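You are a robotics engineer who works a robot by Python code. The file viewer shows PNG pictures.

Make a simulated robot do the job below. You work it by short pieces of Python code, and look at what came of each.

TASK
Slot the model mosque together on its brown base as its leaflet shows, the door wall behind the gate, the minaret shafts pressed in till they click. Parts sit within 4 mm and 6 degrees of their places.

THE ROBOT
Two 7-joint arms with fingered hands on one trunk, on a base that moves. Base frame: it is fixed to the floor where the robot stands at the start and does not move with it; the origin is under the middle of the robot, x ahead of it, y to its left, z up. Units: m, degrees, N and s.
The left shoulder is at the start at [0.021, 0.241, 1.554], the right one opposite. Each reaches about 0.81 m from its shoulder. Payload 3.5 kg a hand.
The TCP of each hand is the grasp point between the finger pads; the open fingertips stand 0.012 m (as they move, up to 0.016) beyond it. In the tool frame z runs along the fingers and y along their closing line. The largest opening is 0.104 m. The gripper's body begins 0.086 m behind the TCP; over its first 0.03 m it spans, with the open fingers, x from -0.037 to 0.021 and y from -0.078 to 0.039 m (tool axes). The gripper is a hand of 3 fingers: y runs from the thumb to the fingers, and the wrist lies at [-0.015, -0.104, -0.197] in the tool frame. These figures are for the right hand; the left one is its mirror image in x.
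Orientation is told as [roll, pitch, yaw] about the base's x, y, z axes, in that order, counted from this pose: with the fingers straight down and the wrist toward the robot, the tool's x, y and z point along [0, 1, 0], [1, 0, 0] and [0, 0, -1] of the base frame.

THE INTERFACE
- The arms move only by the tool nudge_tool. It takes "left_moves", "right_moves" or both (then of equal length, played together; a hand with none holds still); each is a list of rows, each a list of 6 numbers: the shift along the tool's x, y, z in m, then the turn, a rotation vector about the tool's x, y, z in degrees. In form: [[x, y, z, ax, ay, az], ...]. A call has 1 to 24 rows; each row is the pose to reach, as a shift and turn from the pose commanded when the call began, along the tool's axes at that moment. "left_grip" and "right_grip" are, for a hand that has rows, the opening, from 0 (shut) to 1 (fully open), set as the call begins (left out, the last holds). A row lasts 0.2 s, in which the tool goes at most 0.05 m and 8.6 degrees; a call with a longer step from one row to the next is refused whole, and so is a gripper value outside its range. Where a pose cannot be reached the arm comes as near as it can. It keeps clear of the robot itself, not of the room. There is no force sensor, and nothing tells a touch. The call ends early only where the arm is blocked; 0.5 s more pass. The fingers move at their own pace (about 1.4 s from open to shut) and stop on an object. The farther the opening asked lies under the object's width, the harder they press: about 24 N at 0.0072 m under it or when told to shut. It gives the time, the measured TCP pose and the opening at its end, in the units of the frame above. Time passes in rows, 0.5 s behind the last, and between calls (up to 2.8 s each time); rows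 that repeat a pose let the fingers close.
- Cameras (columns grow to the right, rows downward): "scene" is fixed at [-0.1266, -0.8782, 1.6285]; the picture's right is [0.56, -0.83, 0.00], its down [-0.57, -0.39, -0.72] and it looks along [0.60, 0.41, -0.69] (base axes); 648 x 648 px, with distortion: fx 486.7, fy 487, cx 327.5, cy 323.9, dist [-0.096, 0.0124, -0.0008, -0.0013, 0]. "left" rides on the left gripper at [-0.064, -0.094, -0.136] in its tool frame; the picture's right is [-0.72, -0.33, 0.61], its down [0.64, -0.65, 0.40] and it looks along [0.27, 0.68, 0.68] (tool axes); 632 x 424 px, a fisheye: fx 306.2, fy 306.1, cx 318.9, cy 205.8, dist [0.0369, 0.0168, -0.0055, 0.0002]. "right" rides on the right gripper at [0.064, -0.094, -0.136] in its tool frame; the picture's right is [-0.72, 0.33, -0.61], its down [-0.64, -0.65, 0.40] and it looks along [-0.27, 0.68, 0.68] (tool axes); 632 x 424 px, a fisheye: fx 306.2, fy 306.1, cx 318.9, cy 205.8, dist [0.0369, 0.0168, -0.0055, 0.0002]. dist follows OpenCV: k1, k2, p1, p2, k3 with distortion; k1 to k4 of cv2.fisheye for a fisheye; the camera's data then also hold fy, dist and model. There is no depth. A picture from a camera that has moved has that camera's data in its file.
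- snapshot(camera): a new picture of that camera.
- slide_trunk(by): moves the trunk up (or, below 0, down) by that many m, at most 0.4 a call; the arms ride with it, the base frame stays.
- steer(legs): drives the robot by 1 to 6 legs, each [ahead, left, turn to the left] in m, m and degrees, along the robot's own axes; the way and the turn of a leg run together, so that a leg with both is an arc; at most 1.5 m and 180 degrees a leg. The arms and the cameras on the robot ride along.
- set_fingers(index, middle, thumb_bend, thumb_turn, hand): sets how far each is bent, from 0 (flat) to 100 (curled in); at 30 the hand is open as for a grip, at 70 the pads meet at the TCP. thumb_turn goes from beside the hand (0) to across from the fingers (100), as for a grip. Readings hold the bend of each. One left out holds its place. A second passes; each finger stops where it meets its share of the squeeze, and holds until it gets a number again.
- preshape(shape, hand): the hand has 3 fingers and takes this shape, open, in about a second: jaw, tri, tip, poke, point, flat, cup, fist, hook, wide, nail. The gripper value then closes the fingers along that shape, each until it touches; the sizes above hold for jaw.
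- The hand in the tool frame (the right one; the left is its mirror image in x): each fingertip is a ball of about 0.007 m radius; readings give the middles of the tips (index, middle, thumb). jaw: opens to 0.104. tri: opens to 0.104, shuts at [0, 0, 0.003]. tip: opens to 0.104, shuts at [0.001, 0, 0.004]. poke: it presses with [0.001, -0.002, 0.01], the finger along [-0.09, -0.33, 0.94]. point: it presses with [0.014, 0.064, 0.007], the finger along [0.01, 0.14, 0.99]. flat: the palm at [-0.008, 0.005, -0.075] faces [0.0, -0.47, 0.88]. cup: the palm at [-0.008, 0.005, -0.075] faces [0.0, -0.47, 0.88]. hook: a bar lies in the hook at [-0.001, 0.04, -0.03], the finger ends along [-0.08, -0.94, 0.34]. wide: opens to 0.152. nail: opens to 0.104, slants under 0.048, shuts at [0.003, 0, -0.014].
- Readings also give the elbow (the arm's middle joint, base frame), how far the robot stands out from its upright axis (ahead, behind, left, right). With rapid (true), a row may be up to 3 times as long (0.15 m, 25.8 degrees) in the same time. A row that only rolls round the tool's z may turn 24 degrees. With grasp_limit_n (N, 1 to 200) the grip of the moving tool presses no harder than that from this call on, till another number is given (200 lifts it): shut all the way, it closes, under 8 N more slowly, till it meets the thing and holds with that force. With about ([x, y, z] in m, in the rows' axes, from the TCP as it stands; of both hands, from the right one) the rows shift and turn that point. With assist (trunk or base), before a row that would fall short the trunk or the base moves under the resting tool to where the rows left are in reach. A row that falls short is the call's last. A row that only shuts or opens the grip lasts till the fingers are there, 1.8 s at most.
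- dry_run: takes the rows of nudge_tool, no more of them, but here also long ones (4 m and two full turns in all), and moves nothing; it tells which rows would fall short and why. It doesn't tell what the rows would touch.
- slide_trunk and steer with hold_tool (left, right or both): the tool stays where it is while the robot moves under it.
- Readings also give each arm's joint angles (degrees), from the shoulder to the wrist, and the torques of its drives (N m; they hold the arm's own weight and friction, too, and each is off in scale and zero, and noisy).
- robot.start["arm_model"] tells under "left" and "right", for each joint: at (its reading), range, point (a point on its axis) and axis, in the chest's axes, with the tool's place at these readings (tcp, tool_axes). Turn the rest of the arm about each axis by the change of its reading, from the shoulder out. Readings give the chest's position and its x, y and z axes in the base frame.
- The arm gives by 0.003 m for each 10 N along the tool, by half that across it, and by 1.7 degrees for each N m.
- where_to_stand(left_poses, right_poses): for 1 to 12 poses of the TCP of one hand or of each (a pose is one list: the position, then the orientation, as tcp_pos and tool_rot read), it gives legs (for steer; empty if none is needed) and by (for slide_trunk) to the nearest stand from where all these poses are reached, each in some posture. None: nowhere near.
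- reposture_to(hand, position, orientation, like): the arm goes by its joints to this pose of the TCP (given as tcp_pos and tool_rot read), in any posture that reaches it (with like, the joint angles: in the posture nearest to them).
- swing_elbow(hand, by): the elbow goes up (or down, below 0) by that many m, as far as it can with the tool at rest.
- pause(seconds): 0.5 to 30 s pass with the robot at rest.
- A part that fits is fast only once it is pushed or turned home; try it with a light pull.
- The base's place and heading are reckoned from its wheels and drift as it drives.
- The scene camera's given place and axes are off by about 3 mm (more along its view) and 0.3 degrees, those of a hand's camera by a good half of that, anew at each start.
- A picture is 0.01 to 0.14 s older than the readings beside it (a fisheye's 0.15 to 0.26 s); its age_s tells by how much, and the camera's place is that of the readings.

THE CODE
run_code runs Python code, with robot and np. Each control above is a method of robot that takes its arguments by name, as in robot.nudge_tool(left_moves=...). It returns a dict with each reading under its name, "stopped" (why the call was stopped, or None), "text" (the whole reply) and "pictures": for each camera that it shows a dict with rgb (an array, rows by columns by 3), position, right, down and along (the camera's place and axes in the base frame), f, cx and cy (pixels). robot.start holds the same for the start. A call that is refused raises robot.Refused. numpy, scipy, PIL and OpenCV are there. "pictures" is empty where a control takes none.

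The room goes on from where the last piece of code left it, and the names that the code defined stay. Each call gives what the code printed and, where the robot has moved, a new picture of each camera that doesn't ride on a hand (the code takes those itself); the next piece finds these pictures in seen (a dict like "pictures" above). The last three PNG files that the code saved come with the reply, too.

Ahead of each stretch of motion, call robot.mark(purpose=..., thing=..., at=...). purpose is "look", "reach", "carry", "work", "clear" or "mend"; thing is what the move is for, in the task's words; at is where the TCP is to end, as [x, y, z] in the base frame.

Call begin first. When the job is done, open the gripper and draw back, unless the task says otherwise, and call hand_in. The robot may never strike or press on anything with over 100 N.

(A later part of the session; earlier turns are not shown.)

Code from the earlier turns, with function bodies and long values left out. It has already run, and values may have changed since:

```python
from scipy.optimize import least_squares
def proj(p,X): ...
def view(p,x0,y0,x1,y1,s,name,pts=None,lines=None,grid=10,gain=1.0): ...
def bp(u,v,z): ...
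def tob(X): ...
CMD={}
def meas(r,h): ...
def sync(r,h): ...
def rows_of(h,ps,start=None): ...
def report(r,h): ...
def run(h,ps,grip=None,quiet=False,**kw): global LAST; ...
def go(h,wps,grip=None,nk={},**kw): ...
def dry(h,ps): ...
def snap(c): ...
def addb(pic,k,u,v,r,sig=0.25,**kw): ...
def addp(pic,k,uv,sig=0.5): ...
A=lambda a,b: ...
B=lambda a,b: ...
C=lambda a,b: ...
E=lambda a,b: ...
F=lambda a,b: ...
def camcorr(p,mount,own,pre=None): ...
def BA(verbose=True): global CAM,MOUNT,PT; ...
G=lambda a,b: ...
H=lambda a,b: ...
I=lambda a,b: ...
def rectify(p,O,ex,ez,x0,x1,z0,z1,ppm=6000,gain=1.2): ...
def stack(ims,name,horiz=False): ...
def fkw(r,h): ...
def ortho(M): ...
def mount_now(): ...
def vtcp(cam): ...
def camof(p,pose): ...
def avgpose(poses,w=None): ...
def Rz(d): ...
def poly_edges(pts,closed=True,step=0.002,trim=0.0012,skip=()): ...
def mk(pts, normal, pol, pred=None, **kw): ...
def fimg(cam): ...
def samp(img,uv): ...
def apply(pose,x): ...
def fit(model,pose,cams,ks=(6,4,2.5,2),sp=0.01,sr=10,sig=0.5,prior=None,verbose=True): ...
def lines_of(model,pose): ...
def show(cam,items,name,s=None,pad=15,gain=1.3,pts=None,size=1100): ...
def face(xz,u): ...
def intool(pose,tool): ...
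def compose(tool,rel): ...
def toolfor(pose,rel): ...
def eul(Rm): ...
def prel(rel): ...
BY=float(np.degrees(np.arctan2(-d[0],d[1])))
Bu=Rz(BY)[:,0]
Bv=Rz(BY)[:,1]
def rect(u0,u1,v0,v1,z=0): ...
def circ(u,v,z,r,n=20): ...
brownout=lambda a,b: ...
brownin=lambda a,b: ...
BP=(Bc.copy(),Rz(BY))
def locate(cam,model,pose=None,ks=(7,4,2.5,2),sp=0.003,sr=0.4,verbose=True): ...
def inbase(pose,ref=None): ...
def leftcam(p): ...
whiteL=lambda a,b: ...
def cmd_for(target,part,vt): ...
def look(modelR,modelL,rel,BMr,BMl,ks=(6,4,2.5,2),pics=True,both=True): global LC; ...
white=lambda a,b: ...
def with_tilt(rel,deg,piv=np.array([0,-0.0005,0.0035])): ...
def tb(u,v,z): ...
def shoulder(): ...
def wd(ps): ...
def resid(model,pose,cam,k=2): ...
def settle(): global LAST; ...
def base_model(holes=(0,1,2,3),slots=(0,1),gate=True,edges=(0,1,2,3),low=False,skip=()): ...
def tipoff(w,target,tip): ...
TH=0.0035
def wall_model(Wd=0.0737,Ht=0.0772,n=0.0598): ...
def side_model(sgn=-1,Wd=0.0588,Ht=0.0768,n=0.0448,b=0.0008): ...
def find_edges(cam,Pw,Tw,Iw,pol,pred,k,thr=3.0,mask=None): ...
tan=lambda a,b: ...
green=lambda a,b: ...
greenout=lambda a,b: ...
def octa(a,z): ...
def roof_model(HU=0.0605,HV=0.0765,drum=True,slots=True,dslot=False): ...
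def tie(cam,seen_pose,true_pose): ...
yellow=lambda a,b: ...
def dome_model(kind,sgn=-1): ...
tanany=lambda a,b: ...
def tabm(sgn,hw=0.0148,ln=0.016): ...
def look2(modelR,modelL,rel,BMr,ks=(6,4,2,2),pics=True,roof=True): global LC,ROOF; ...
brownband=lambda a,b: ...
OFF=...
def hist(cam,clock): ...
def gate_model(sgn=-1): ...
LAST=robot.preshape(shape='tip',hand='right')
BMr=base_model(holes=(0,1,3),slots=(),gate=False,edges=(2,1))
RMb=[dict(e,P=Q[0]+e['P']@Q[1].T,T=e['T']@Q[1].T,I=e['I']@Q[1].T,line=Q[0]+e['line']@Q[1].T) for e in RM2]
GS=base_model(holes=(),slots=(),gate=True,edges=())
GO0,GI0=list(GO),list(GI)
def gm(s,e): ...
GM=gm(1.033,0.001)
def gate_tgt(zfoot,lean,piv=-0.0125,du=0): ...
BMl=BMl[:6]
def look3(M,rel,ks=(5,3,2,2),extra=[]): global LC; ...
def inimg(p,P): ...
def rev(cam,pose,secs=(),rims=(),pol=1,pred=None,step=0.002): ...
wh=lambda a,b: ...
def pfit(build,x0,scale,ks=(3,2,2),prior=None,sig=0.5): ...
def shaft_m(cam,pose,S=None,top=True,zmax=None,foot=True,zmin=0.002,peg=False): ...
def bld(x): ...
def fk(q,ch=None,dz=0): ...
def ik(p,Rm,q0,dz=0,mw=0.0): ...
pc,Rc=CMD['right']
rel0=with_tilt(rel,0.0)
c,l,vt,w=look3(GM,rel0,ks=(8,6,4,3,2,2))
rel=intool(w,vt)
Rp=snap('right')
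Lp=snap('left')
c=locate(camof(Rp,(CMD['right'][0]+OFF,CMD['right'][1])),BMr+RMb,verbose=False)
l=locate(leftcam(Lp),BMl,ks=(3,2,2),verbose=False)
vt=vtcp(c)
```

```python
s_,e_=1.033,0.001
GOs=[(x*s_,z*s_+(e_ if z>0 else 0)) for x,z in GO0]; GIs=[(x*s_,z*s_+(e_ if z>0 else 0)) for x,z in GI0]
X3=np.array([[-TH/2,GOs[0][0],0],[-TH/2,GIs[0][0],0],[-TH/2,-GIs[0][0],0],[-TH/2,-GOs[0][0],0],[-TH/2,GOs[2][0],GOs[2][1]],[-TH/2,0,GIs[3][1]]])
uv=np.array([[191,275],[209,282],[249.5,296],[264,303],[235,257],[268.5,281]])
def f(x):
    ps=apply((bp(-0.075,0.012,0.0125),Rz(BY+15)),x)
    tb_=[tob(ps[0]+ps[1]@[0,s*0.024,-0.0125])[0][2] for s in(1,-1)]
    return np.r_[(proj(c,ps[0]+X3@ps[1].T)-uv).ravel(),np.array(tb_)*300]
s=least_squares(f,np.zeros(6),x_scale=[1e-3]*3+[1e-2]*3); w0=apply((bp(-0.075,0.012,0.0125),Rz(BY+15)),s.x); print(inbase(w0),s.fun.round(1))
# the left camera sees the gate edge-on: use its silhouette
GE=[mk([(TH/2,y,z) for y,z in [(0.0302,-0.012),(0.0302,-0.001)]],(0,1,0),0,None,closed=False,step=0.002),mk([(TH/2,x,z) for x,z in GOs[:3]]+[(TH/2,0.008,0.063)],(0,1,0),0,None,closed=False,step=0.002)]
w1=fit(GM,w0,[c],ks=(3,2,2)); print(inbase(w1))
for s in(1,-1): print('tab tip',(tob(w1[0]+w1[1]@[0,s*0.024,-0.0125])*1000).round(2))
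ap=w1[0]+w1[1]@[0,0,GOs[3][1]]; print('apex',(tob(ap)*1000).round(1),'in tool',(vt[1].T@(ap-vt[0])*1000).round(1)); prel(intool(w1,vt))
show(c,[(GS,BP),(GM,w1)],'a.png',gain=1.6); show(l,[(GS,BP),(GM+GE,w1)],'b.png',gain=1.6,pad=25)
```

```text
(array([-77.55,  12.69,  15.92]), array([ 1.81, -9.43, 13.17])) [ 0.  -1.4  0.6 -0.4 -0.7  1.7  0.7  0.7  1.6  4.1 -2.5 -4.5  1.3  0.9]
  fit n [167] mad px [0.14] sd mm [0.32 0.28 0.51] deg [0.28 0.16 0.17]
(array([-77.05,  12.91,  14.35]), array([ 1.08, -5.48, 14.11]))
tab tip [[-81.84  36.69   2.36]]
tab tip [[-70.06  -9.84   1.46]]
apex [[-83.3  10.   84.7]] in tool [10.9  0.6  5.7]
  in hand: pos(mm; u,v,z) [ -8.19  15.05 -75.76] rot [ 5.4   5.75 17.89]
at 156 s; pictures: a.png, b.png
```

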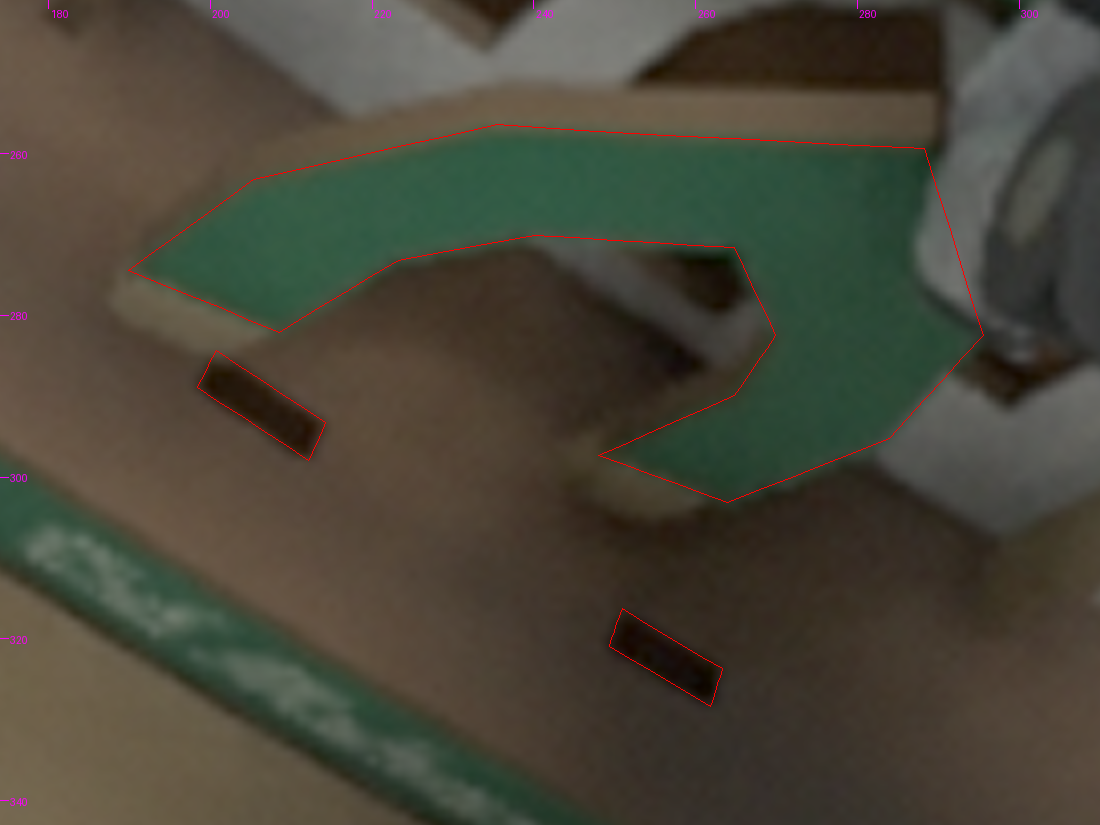

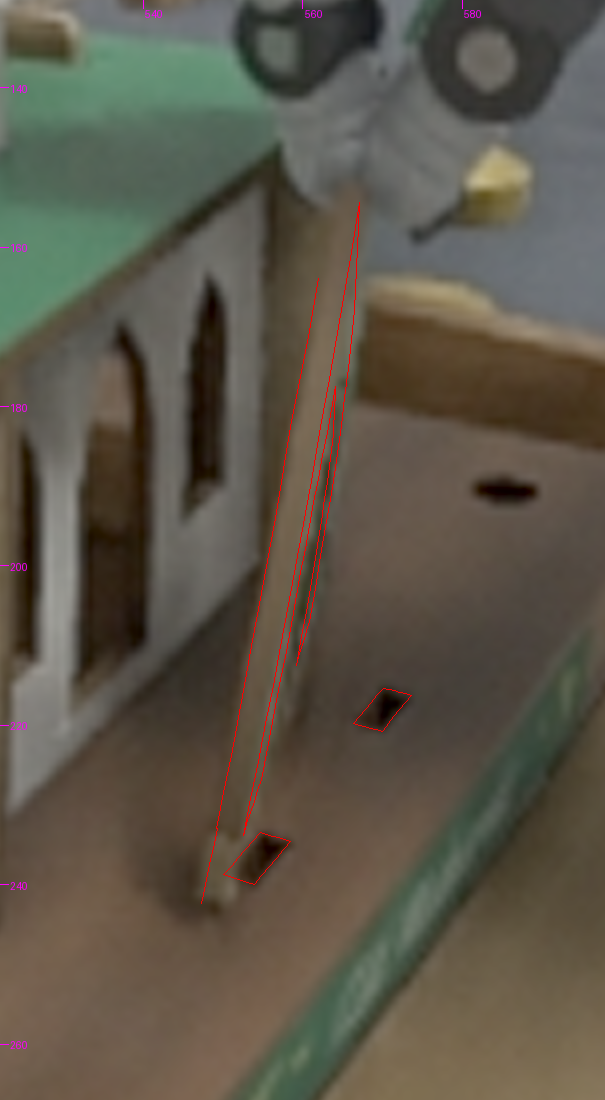

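```python
def tips_world(vt): return [vt[0]+vt[1]@np.array(t) for t in LAST['right_fingertips']]
def ball(cam,C,r=0.007):
    d=C-cam['position']; d/=np.linalg.norm(d); a=np.cross(d,[0,0,1.]); a/=np.linalg.norm(a); b=np.cross(d,a)
    return np.array([C+r*(np.cos(t)*a+np.sin(t)*b) for t in np.linspace(0,2*np.pi,25)])
T=tips_world(vt)
view(l,545,125,595,175,18,'a.png',gain=1.7,lines=[ball(l,T[0]),ball(l,T[2])]+lines_of(GM+GE,w1))
view(l,545,125,595,175,18,'b.png',gain=1.7)
view(c,265,235,335,300,13,'c.png',gain=2.0,lines=[ball(c,T[0]),ball(c,T[2])]+lines_of(GM,w1))
print([ (w1[1].T@(t-w1[0])*1000).round(1) for t in (T[0],T[2])], LAST['right_bend'])
```

```text
[array([ 0.8, -9.4, 73.2]), array([-6.4, -9.2, 73.8])] [70.0, 96.0, 70.0, 100.0]
at 156 s; pictures: a.png, b.png, c.png
```

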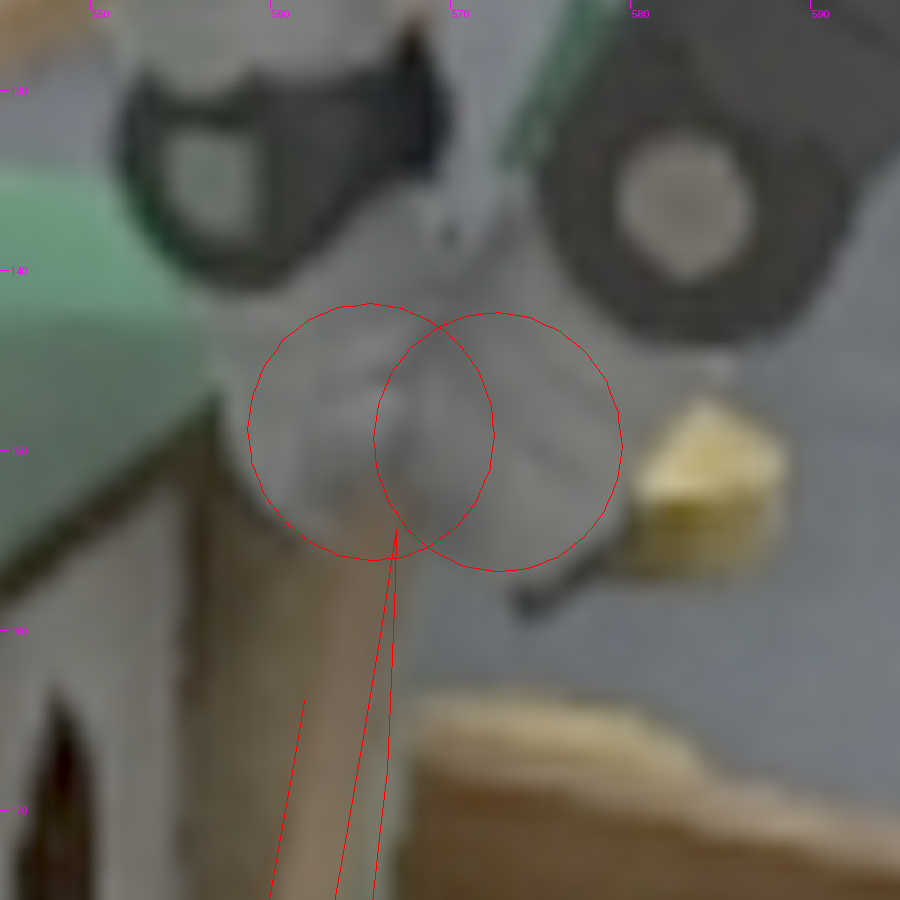

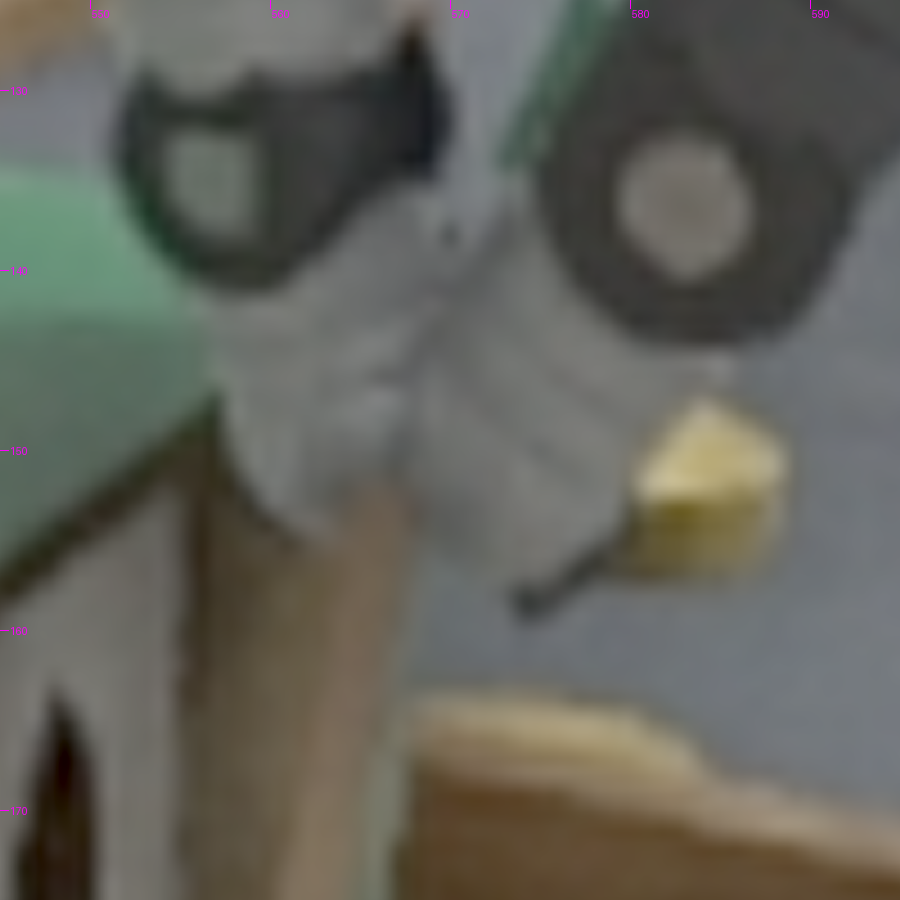

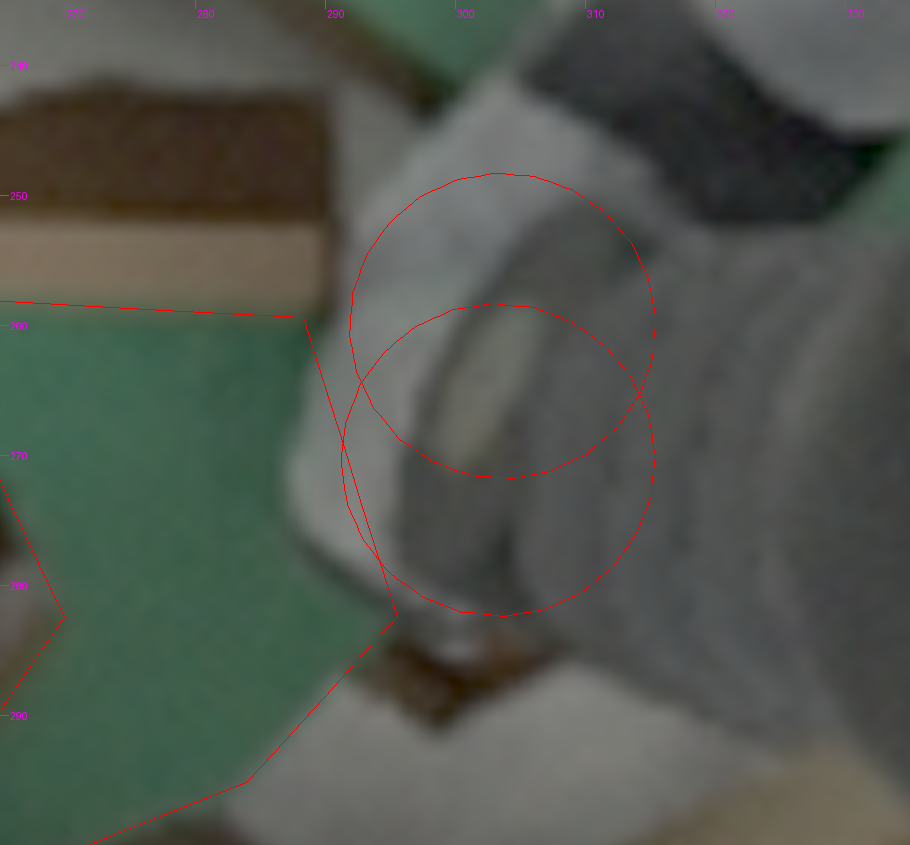

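```python
robot.mark(purpose='mend',thing='gate',at=list(CMD['right'][0]))
LAST=robot.set_fingers(thumb_bend=68,thumb_turn=94,hand='right')
print(LAST['stopped'],LAST['right_bend'],LAST['right_fingertips'],LAST['right_shape'])
def gate_now(w0,ks=(5,3,2,2)):
    Rp=snap('right'); Lp=snap('left')
    c=locate(camof(Rp,(CMD['right'][0]+OFF,CMD['right'][1])),BMr+RMb,verbose=False); l=locate(leftcam(Lp),BMl,ks=(3,2,2),verbose=False); vt=vtcp(c)
    w1=fit(GM,w0,[c],ks=ks); print('gate',inbase(w1),'tool',inbase(vt)[0])
    print('tab tips',[(tob(w1[0]+w1[1]@[0,s*0.024,-0.0125])[0]*1000).round(1) for s in(1,-1)])
    T=tips_world(vt); print('index, thumb in gate frame',[(w1[1].T@(t-w1[0])*1000).round(1) for t in (T[0],T[2])])
    view(l,530,120,600,250,8,'a.png',gain=1.7,lines=[ball(l,T[0]),ball(l,T[2])]); view(c,175,225,335,325,6.5,'b.png',gain=1.9,lines=lines_of(GM,w1))
    return c,l,vt,w1
c,l,vt,w1=gate_now(w1)
```

```text
None [73.0, 98.0, 69.0, 98.0] [[0.0034, -0.0059, -0.0003], [-0.0099, -0.0036, -0.0557], [0.0071, -0.0144, 0.003]] fingers
  fit n [162] mad px [0.16] sd mm [0.23 0.21 0.37] deg [0.26 0.15 0.19]
gate (array([-82.38,  13.33,  14.47]), array([ 0.53, -4.31,  0.53])) tool [-85.79  -0.72  90.3 ]
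tab tips [array([-81.7,  37.5,   2.2]), array([-81.2, -10.5,   1.8])]
index, thumb in gate frame [array([-3.4, -9.5, 75.4]), array([-11.1,  -5.3,  70.9])]
at 157 s; pictures: scene, a.png, b.png
```

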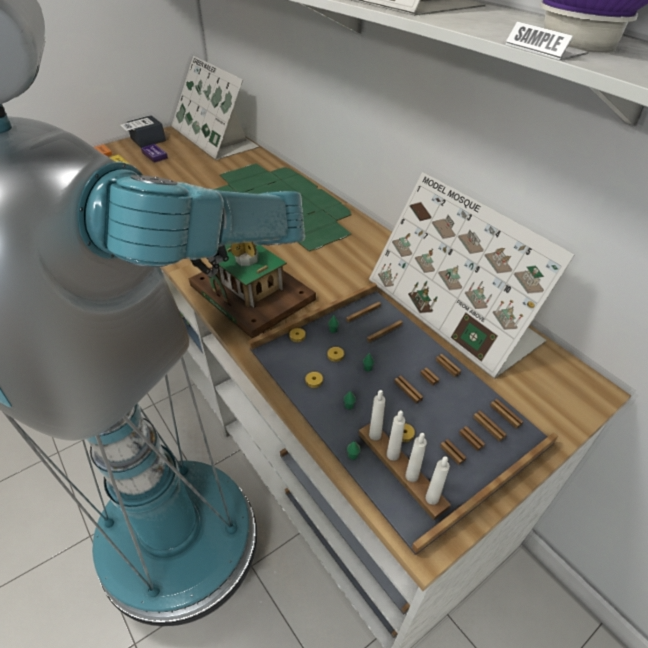

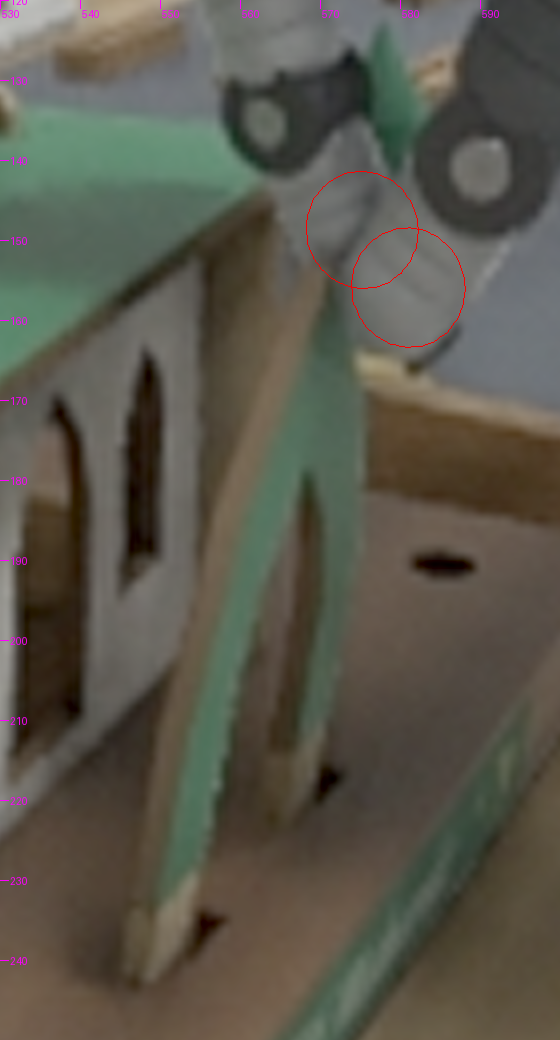

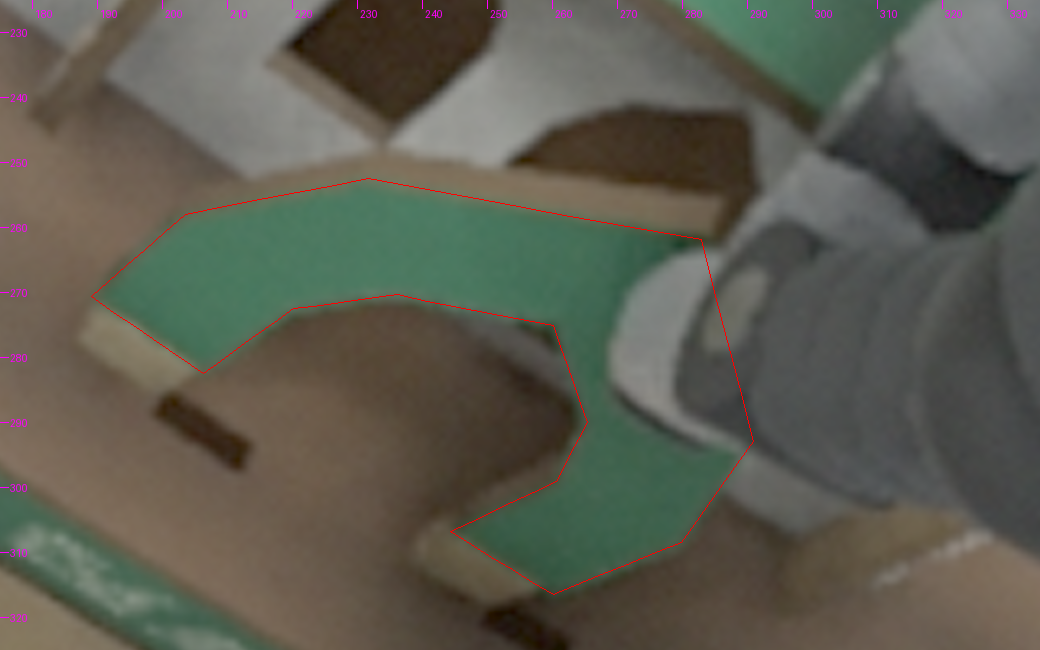

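```python
LAST=robot.pause(seconds=0.5); print(LAST['right_bend'],LAST['right_fingertips'],LAST['right_width'])
c,l,vt,w1=gate_now(w1)
T=tips_world(vt)
view(l,550,125,600,175,18,'a.png',gain=1.9,lines=[ball(l,T[0]),ball(l,T[2])]+lines_of(GM,w1))
view(l,550,125,600,175,18,'b.png',gain=1.9)
view(c,255,235,325,300,13,'c.png',gain=2.0,lines=[ball(c,T[0]),ball(c,T[2])]+lines_of(GM,w1))
```

```text
[73.0, 98.0, 69.0, 98.0] [[0.0034, -0.0059, -0.0003], [-0.0099, -0.0036, -0.0557], [0.0071, -0.0144, 0.003]] 0.0
  fit n [161] mad px [0.13] sd mm [0.22 0.2  0.37] deg [0.27 0.15 0.19]
gate (array([-82.42,  13.28,  14.48]), array([ 0.45, -4.26,  0.34])) tool [-85.81  -0.7   90.33]
tab tips [array([-81.6,  37.4,   2.2]), array([-81.3, -10.6,   1.8])]
index, thumb in gate frame [array([-3.5, -9.6, 75.4]), array([-11.2,  -5.4,  70.9])]
at 158 s; pictures: scene, a.png, b.png, c.png
```

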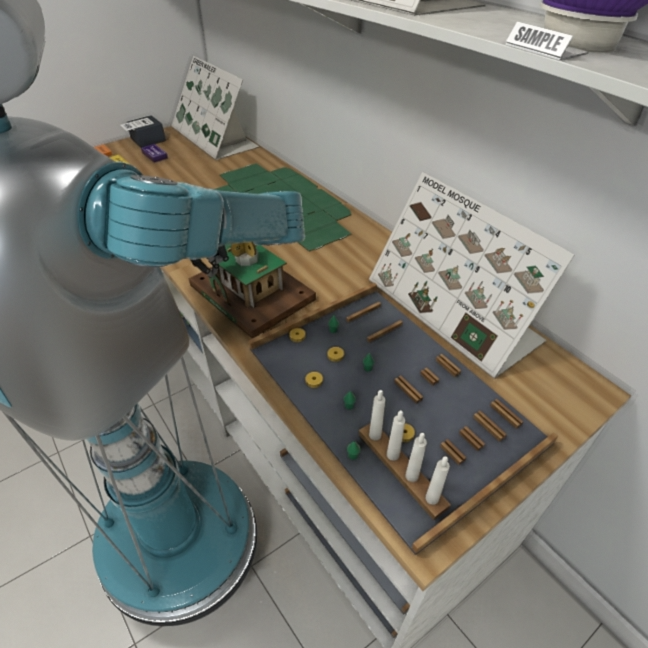

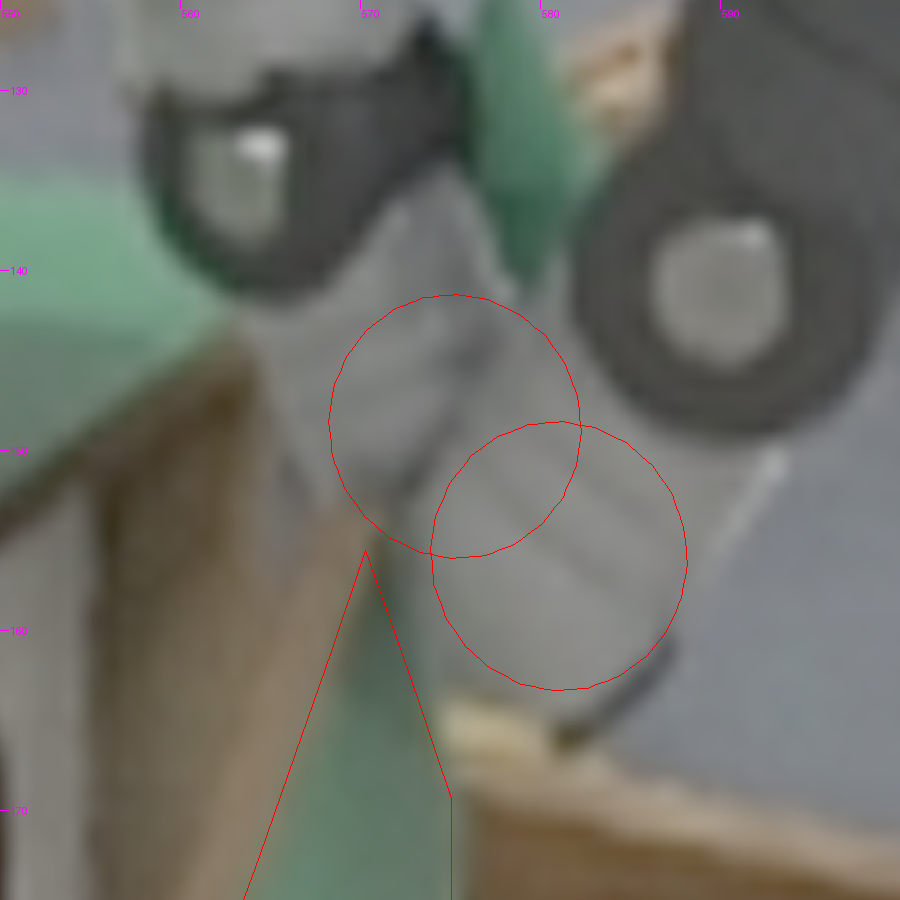

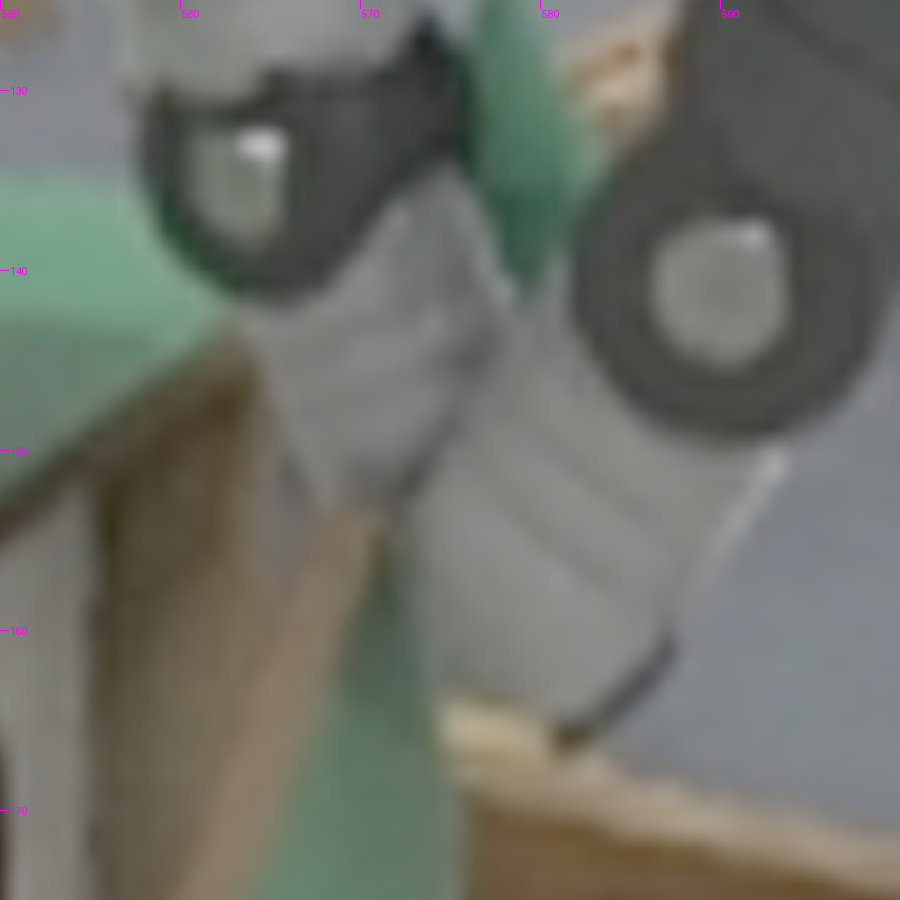

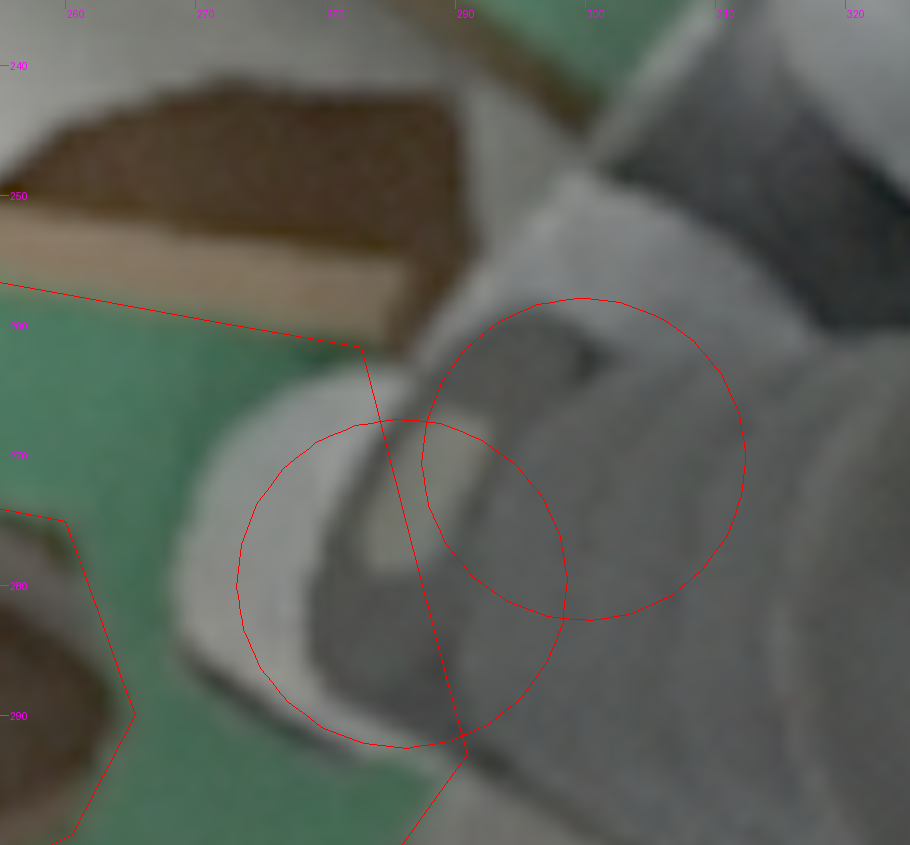

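```python
pc,Rc=CMD['right']
run('right',[(pc+[0,0,0.002],Rc)])
LAST=robot.set_fingers(index=64,hand='right'); print(LAST['stopped'],LAST['right_bend'],LAST['right_fingertips'])
c,l,vt,w1=gate_now(w1)
```

```text
t=158.4 right stop=None cmd=[ 0.4793 -0.1638  0.9391] rpy=[ -0.4 -12.  -16.1] err(mm)=[-2.  -0.5 -2. ] rot err=[0.2 0.1 0.1] w=0.0 q=[67.1, 7.4, -108.2, 111.2, 21.5, -115.3, 129.1] elbow=[0.4487, -0.3885, 1.1672]
None [70.0, 98.0, 69.0, 98.0] [[0.0064, 0.0072, 0.0043], [-0.0099, -0.0036, -0.0557], [0.0065, -0.012, 0.0037]]
  fit n [165] mad px [0.16] sd mm [0.22 0.2  0.37] deg [0.26 0.15 0.19]
gate (array([-81.89,  13.16,  14.15]), array([ 0.35, -2.96,  0.27])) tool [-85.91  -0.71  91.77]
tab tips [array([-81.4,  37.2,   1.8]), array([-81.1, -10.8,   1.5])]
index, thumb in gate frame [array([ 8.2, -7.6, 74.6]), array([-10.8,  -6.2,  72.1])]
at 160 s; pictures: scene, a.png, b.png
```

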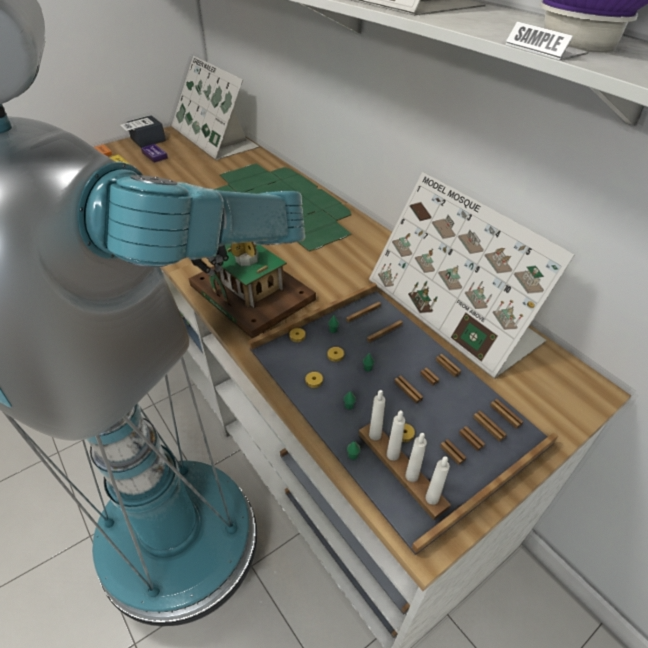

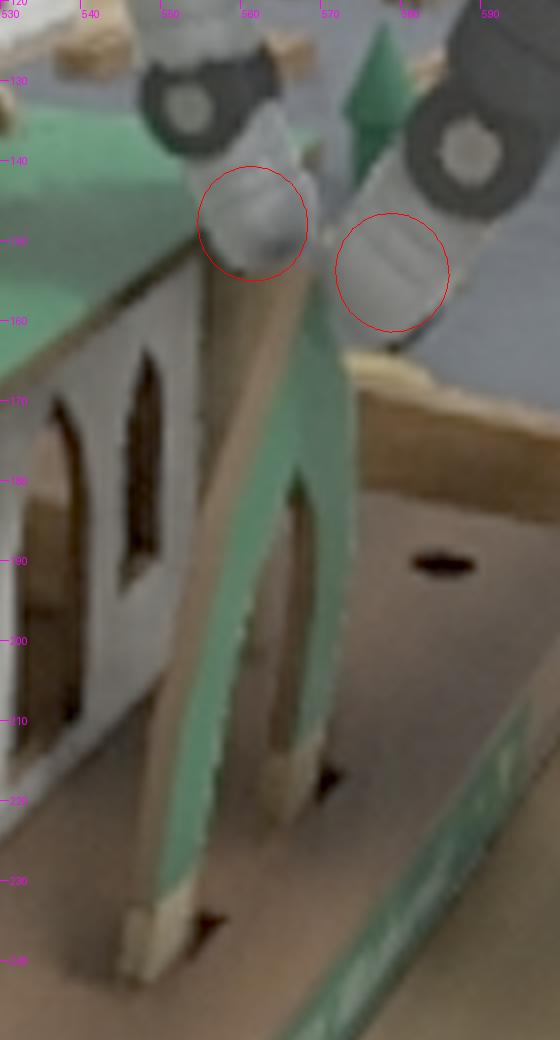

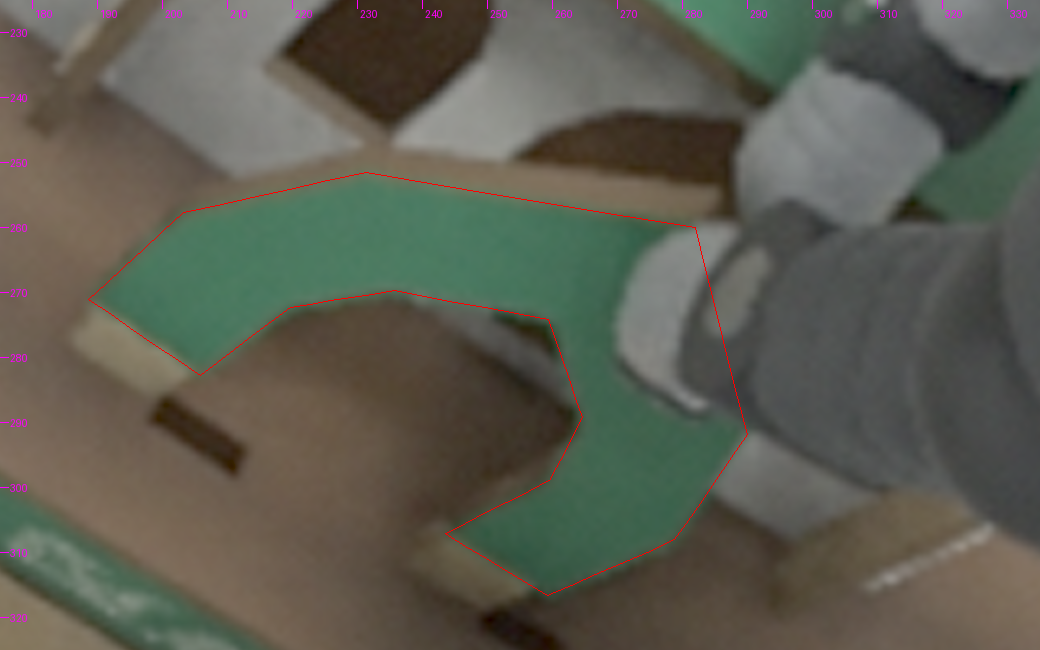

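```python
print(LAST['text'][:1500])
r=robot.snapshot(camera='left'); print(r.keys()); print(r['text'][:600])
view(r['pictures']['left'],540,120,600,180,14,'a.png',gain=1.8)
```

```text
clock: 159.7
left_tcp_pos: [0.5721, 0.0812, 0.9332]
left_tool_rot: [-32.9, -25.2, -26.4]
left_width: 0.1035
left_shape: jaw
left_bend: [30.0, 30.0, 30.0, 97.0]
left_fingertips: [[-0.006, 0.0584, 0.0029], [0.0112, 0.0586, 0.0044], [-0.0002, -0.0589, 0.0017]]
left_joint angles: [65.5, 50.8, -102.5, 72.6, 10.5, 34.8, 84.8]
left_joint torques: [8.11, 4.45, 6.48, 0.53, 0.35, 0.57, 0.07]
left_elbow: [0.2648, 0.3029, 1.2035]
right_tcp_pos: [0.4773, -0.1643, 0.9371]
right_tool_rot: [-0.3, -11.9, -16.1]
right_width: 0.0047
right_shape: fingers
right_bend: [70.0, 98.0, 69.0, 98.0]
right_fingertips: [[0.0064, 0.0072, 0.0043], [-0.0099, -0.0036, -0.0557], [0.0065, -0.012, 0.0037]]
right_joint angles: [67.1, 7.4, -108.2, 111.2, 21.5, -115.3, 129.1]
right_joint torques: [9.66, -1.98, 4.38, 3.02, -0.54, -0.45, 0.03]
right_elbow: [0.4487, -0.3885, 1.1672]
trunk travel left (down, up): [-0.404, 0.35]
robot x, y, heading: [0.1033, -0.1841, 8.3]
stands out: [0.57, 0.24, 0.523, 0.318]
chest position: [0.1261, -0.1795, 1.3104]
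chest axes: [[0.9885, 0.139, -0.0596], [-0.1393, 0.9903, 0.0], [0.059, 0.0083, 0.9982]]
dict_keys(['stopped', 'text', 'taken', 'pictures'])
taken
at 160 s; pictures: a.png
```

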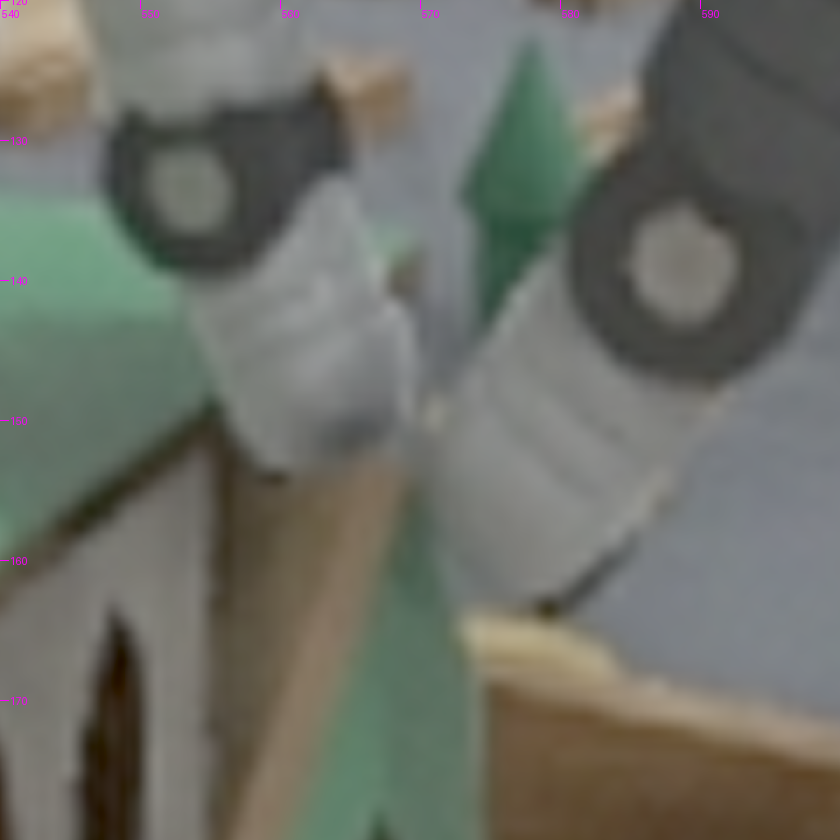

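```python
LAST=robot.set_fingers(index=61,hand='right'); print(LAST['stopped'],LAST['right_bend'],LAST['right_fingertips'])
c,l,vt,w1=gate_now(w1)
```

```text
None [61.0, 98.0, 68.0, 98.0] [[0.0066, 0.0175, 0.0046], [-0.0099, -0.0036, -0.0557], [0.0065, -0.012, 0.0037]]
  fit n [164] mad px [0.15] sd mm [0.22 0.2  0.36] deg [0.25 0.15 0.19]
gate (array([-81.9 ,  13.18,  14.18]), array([ 0.45, -2.77,  0.41])) tool [-85.91  -0.7   91.76]
tab tips [array([-81.5,  37.3,   1.9]), array([-81.1, -10.7,   1.5])]
index, thumb in gate frame [array([18.1, -8. , 75.9]), array([-11.1,  -6.1,  72.1])]
at 161 s; pictures: scene, a.png, b.png
```

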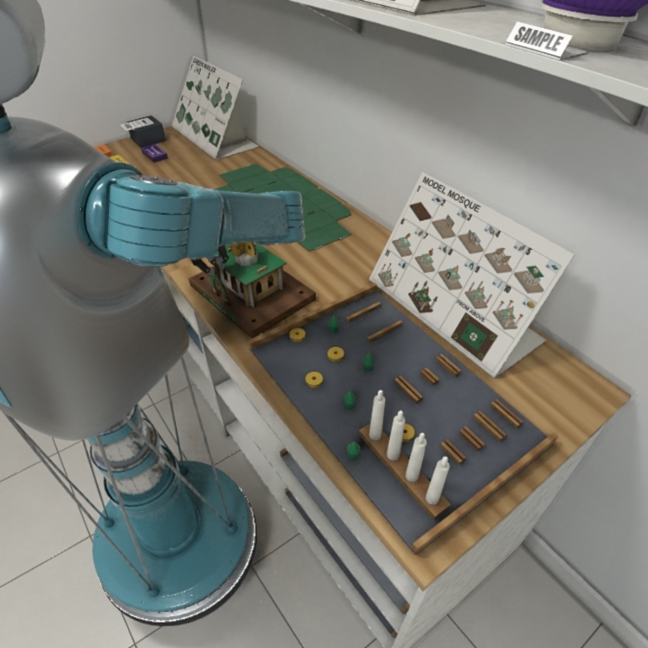

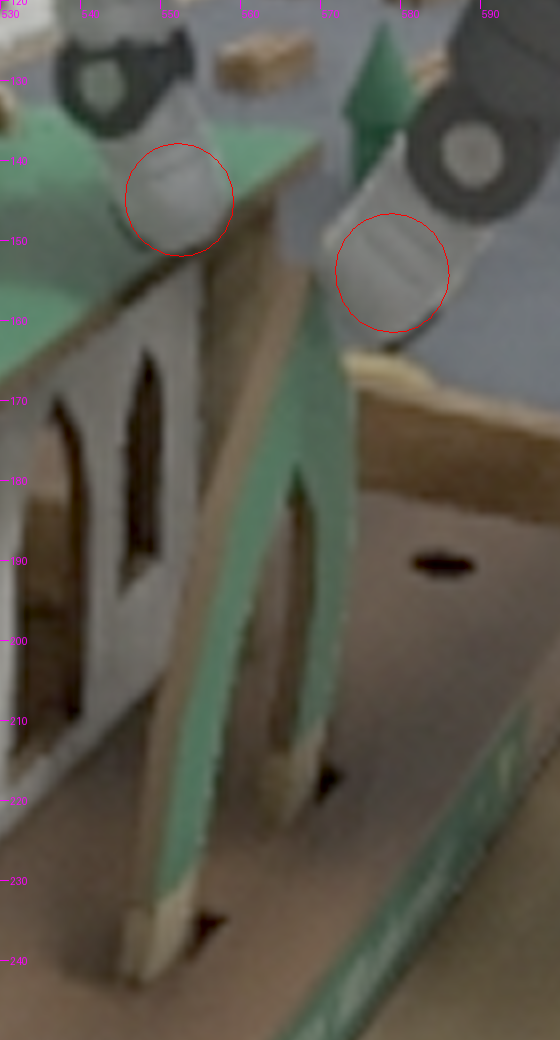

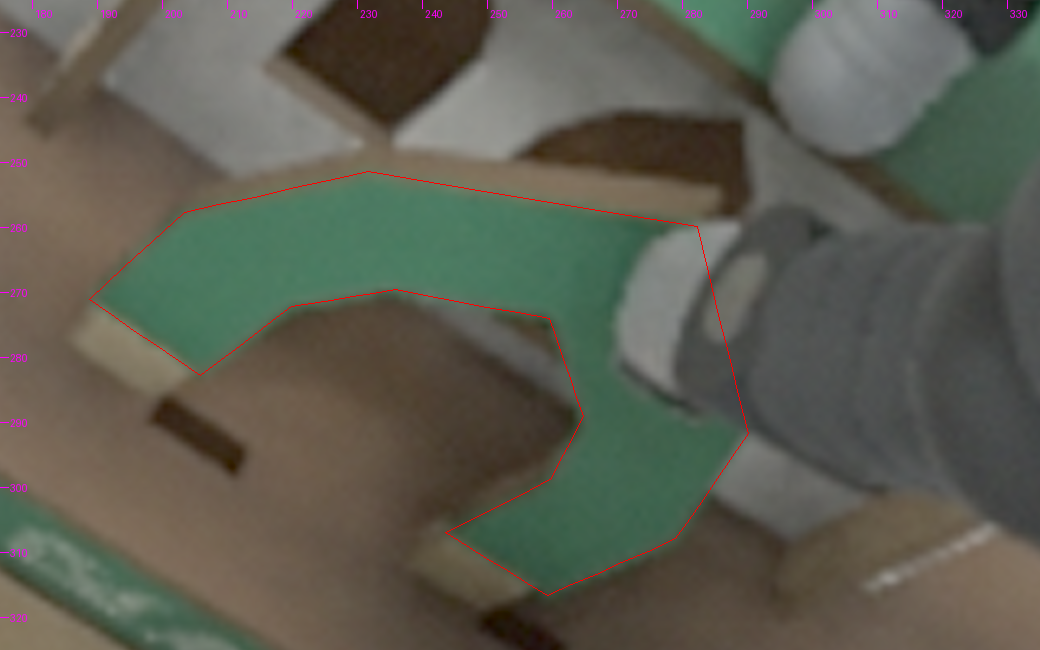

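```python
pc,Rc=CMD['right']; d=-0.0035*Bu+0.007*Bv+[0,0,-0.0140]
robot.mark(purpose='mend',thing='gate',at=list(pc+d))
run('right',[(pc-0.0012*Bu+0.0015*Bv+[0,0,-0.002],Rc),(pc-0.0028*Bu+0.0042*Bv+[0,0,-0.006],Rc),(pc-0.0035*Bu+0.0062*Bv+[0,0,-0.0105],Rc),(pc+d,Rc)]); settle()
c,l,vt,w1=gate_now(w1)
```

```text
t=162.0 right stop=None cmd=[ 0.4773 -0.1562  0.9251] rpy=[ -0.4 -12.  -16.1] err(mm)=[-2.5 -1.3 -0.6] rot err=[0.2 0.1 0.1] w=0.0156 q=[65.7, 6.0, -109.0, 108.3, 20.4, -114.1, 129.3] elbow=[0.4406, -0.3839, 1.1588]
t=162.5 right stop=None cmd=[ 0.4773 -0.1562  0.9251] rpy=[ -0.4 -12.  -16.1] err(mm)=[-2.  -0.5 -0.5] rot err=[0.2 0.1 0.1] w=0.0156 q=[65.6, 5.8, -109.0, 108.2, 20.4, -114.1, 129.3] elbow=[0.4406, -0.3839, 1.1588]
  fit n [136] mad px [0.16] sd mm [0.29 0.29 0.47] deg [0.37 0.16 0.24]
gate (array([-82.92,  13.38,  14.58]), array([ 0.85, -6.05,  0.49])) tool [-89.56   6.01  79.02]
tab tips [array([-81.9,  37.6,   2.5]), array([-81.4, -10.4,   1.8])]
index, thumb in gate frame [array([19.9, -2.1, 62.3]), array([-10.9,   0.8,  59.7])]
at 162 s; pictures: scene, a.png, b.png
```

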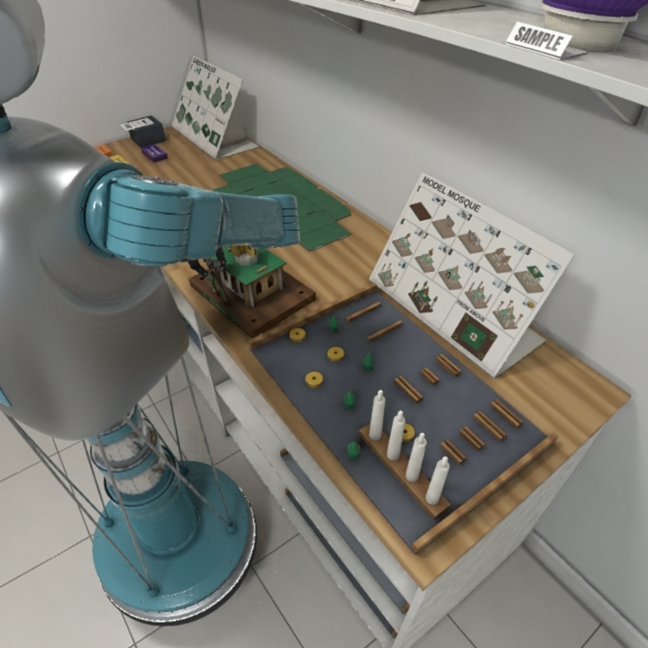

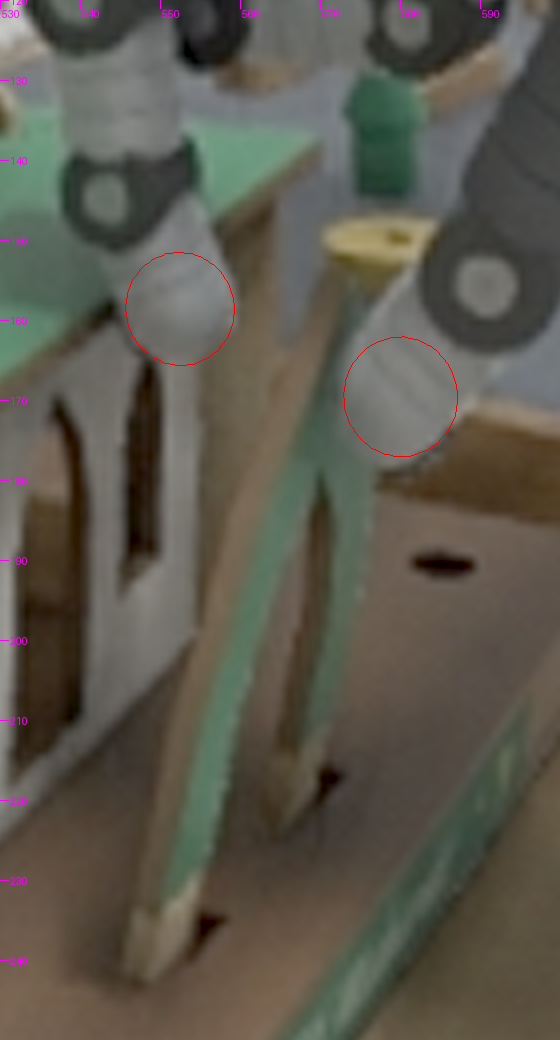

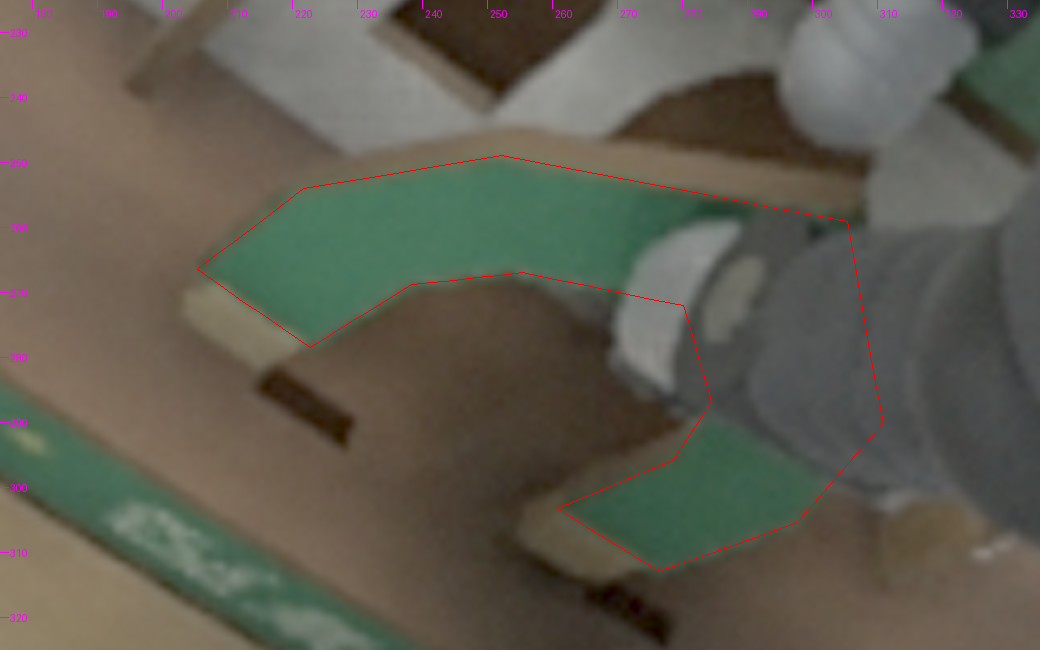

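```python
pc,Rc=CMD['right']
run('right',[(pc+[0,0,-0.0015],Rc)],quiet=True)
LAST=robot.set_fingers(index=74,thumb_bend=74,hand='right'); print(LAST['stopped'],LAST['right_bend'],LAST['right_fingertips'],LAST['right_width']); settle(); print(LAST['right_bend'],LAST['right_fingertips'])
c,l,vt,w1=gate_now(w1)
```

```text
None [69.0, 98.0, 72.0, 97.0] [[0.0069, 0.0105, 0.0028], [-0.0099, -0.0036, -0.0557], [0.0105, -0.0037, 0.0011]] 0.0
t=164.5 right stop=None cmd=[ 0.4773 -0.1562  0.9236] rpy=[ -0.4 -12.  -16.1] err(mm)=[-3.3 -0.6 -1.8] rot err=[0.2 0.1 0.1] w=0.0 q=[65.4, 5.8, -109.1, 107.9, 20.2, -113.9, 129.3] elbow=[0.4363, -0.3817, 1.1577]
[68.0, 98.0, 73.0, 97.0] [[0.0069, 0.0105, 0.0028], [-0.0099, -0.0036, -0.0557], [0.0098, -0.0027, 0.0013]]
  fit n [152] mad px [0.16] sd mm [0.18 0.16 0.26] deg [0.26 0.18 0.21]
gate (array([-78.91,  14.88,  14.65]), array([  1.98,  -3.16, -15.07])) tool [-89.66   6.02  77.08]
tab tips [array([-71.9,  38.3,   3. ]), array([-84.3,  -8.1,   1.3])]
index, thumb in gate frame [array([ 4.6, -0.3, 61.7]), array([-8.9, -0.1, 61.1])]
at 165 s; pictures: scene, a.png, b.png
```

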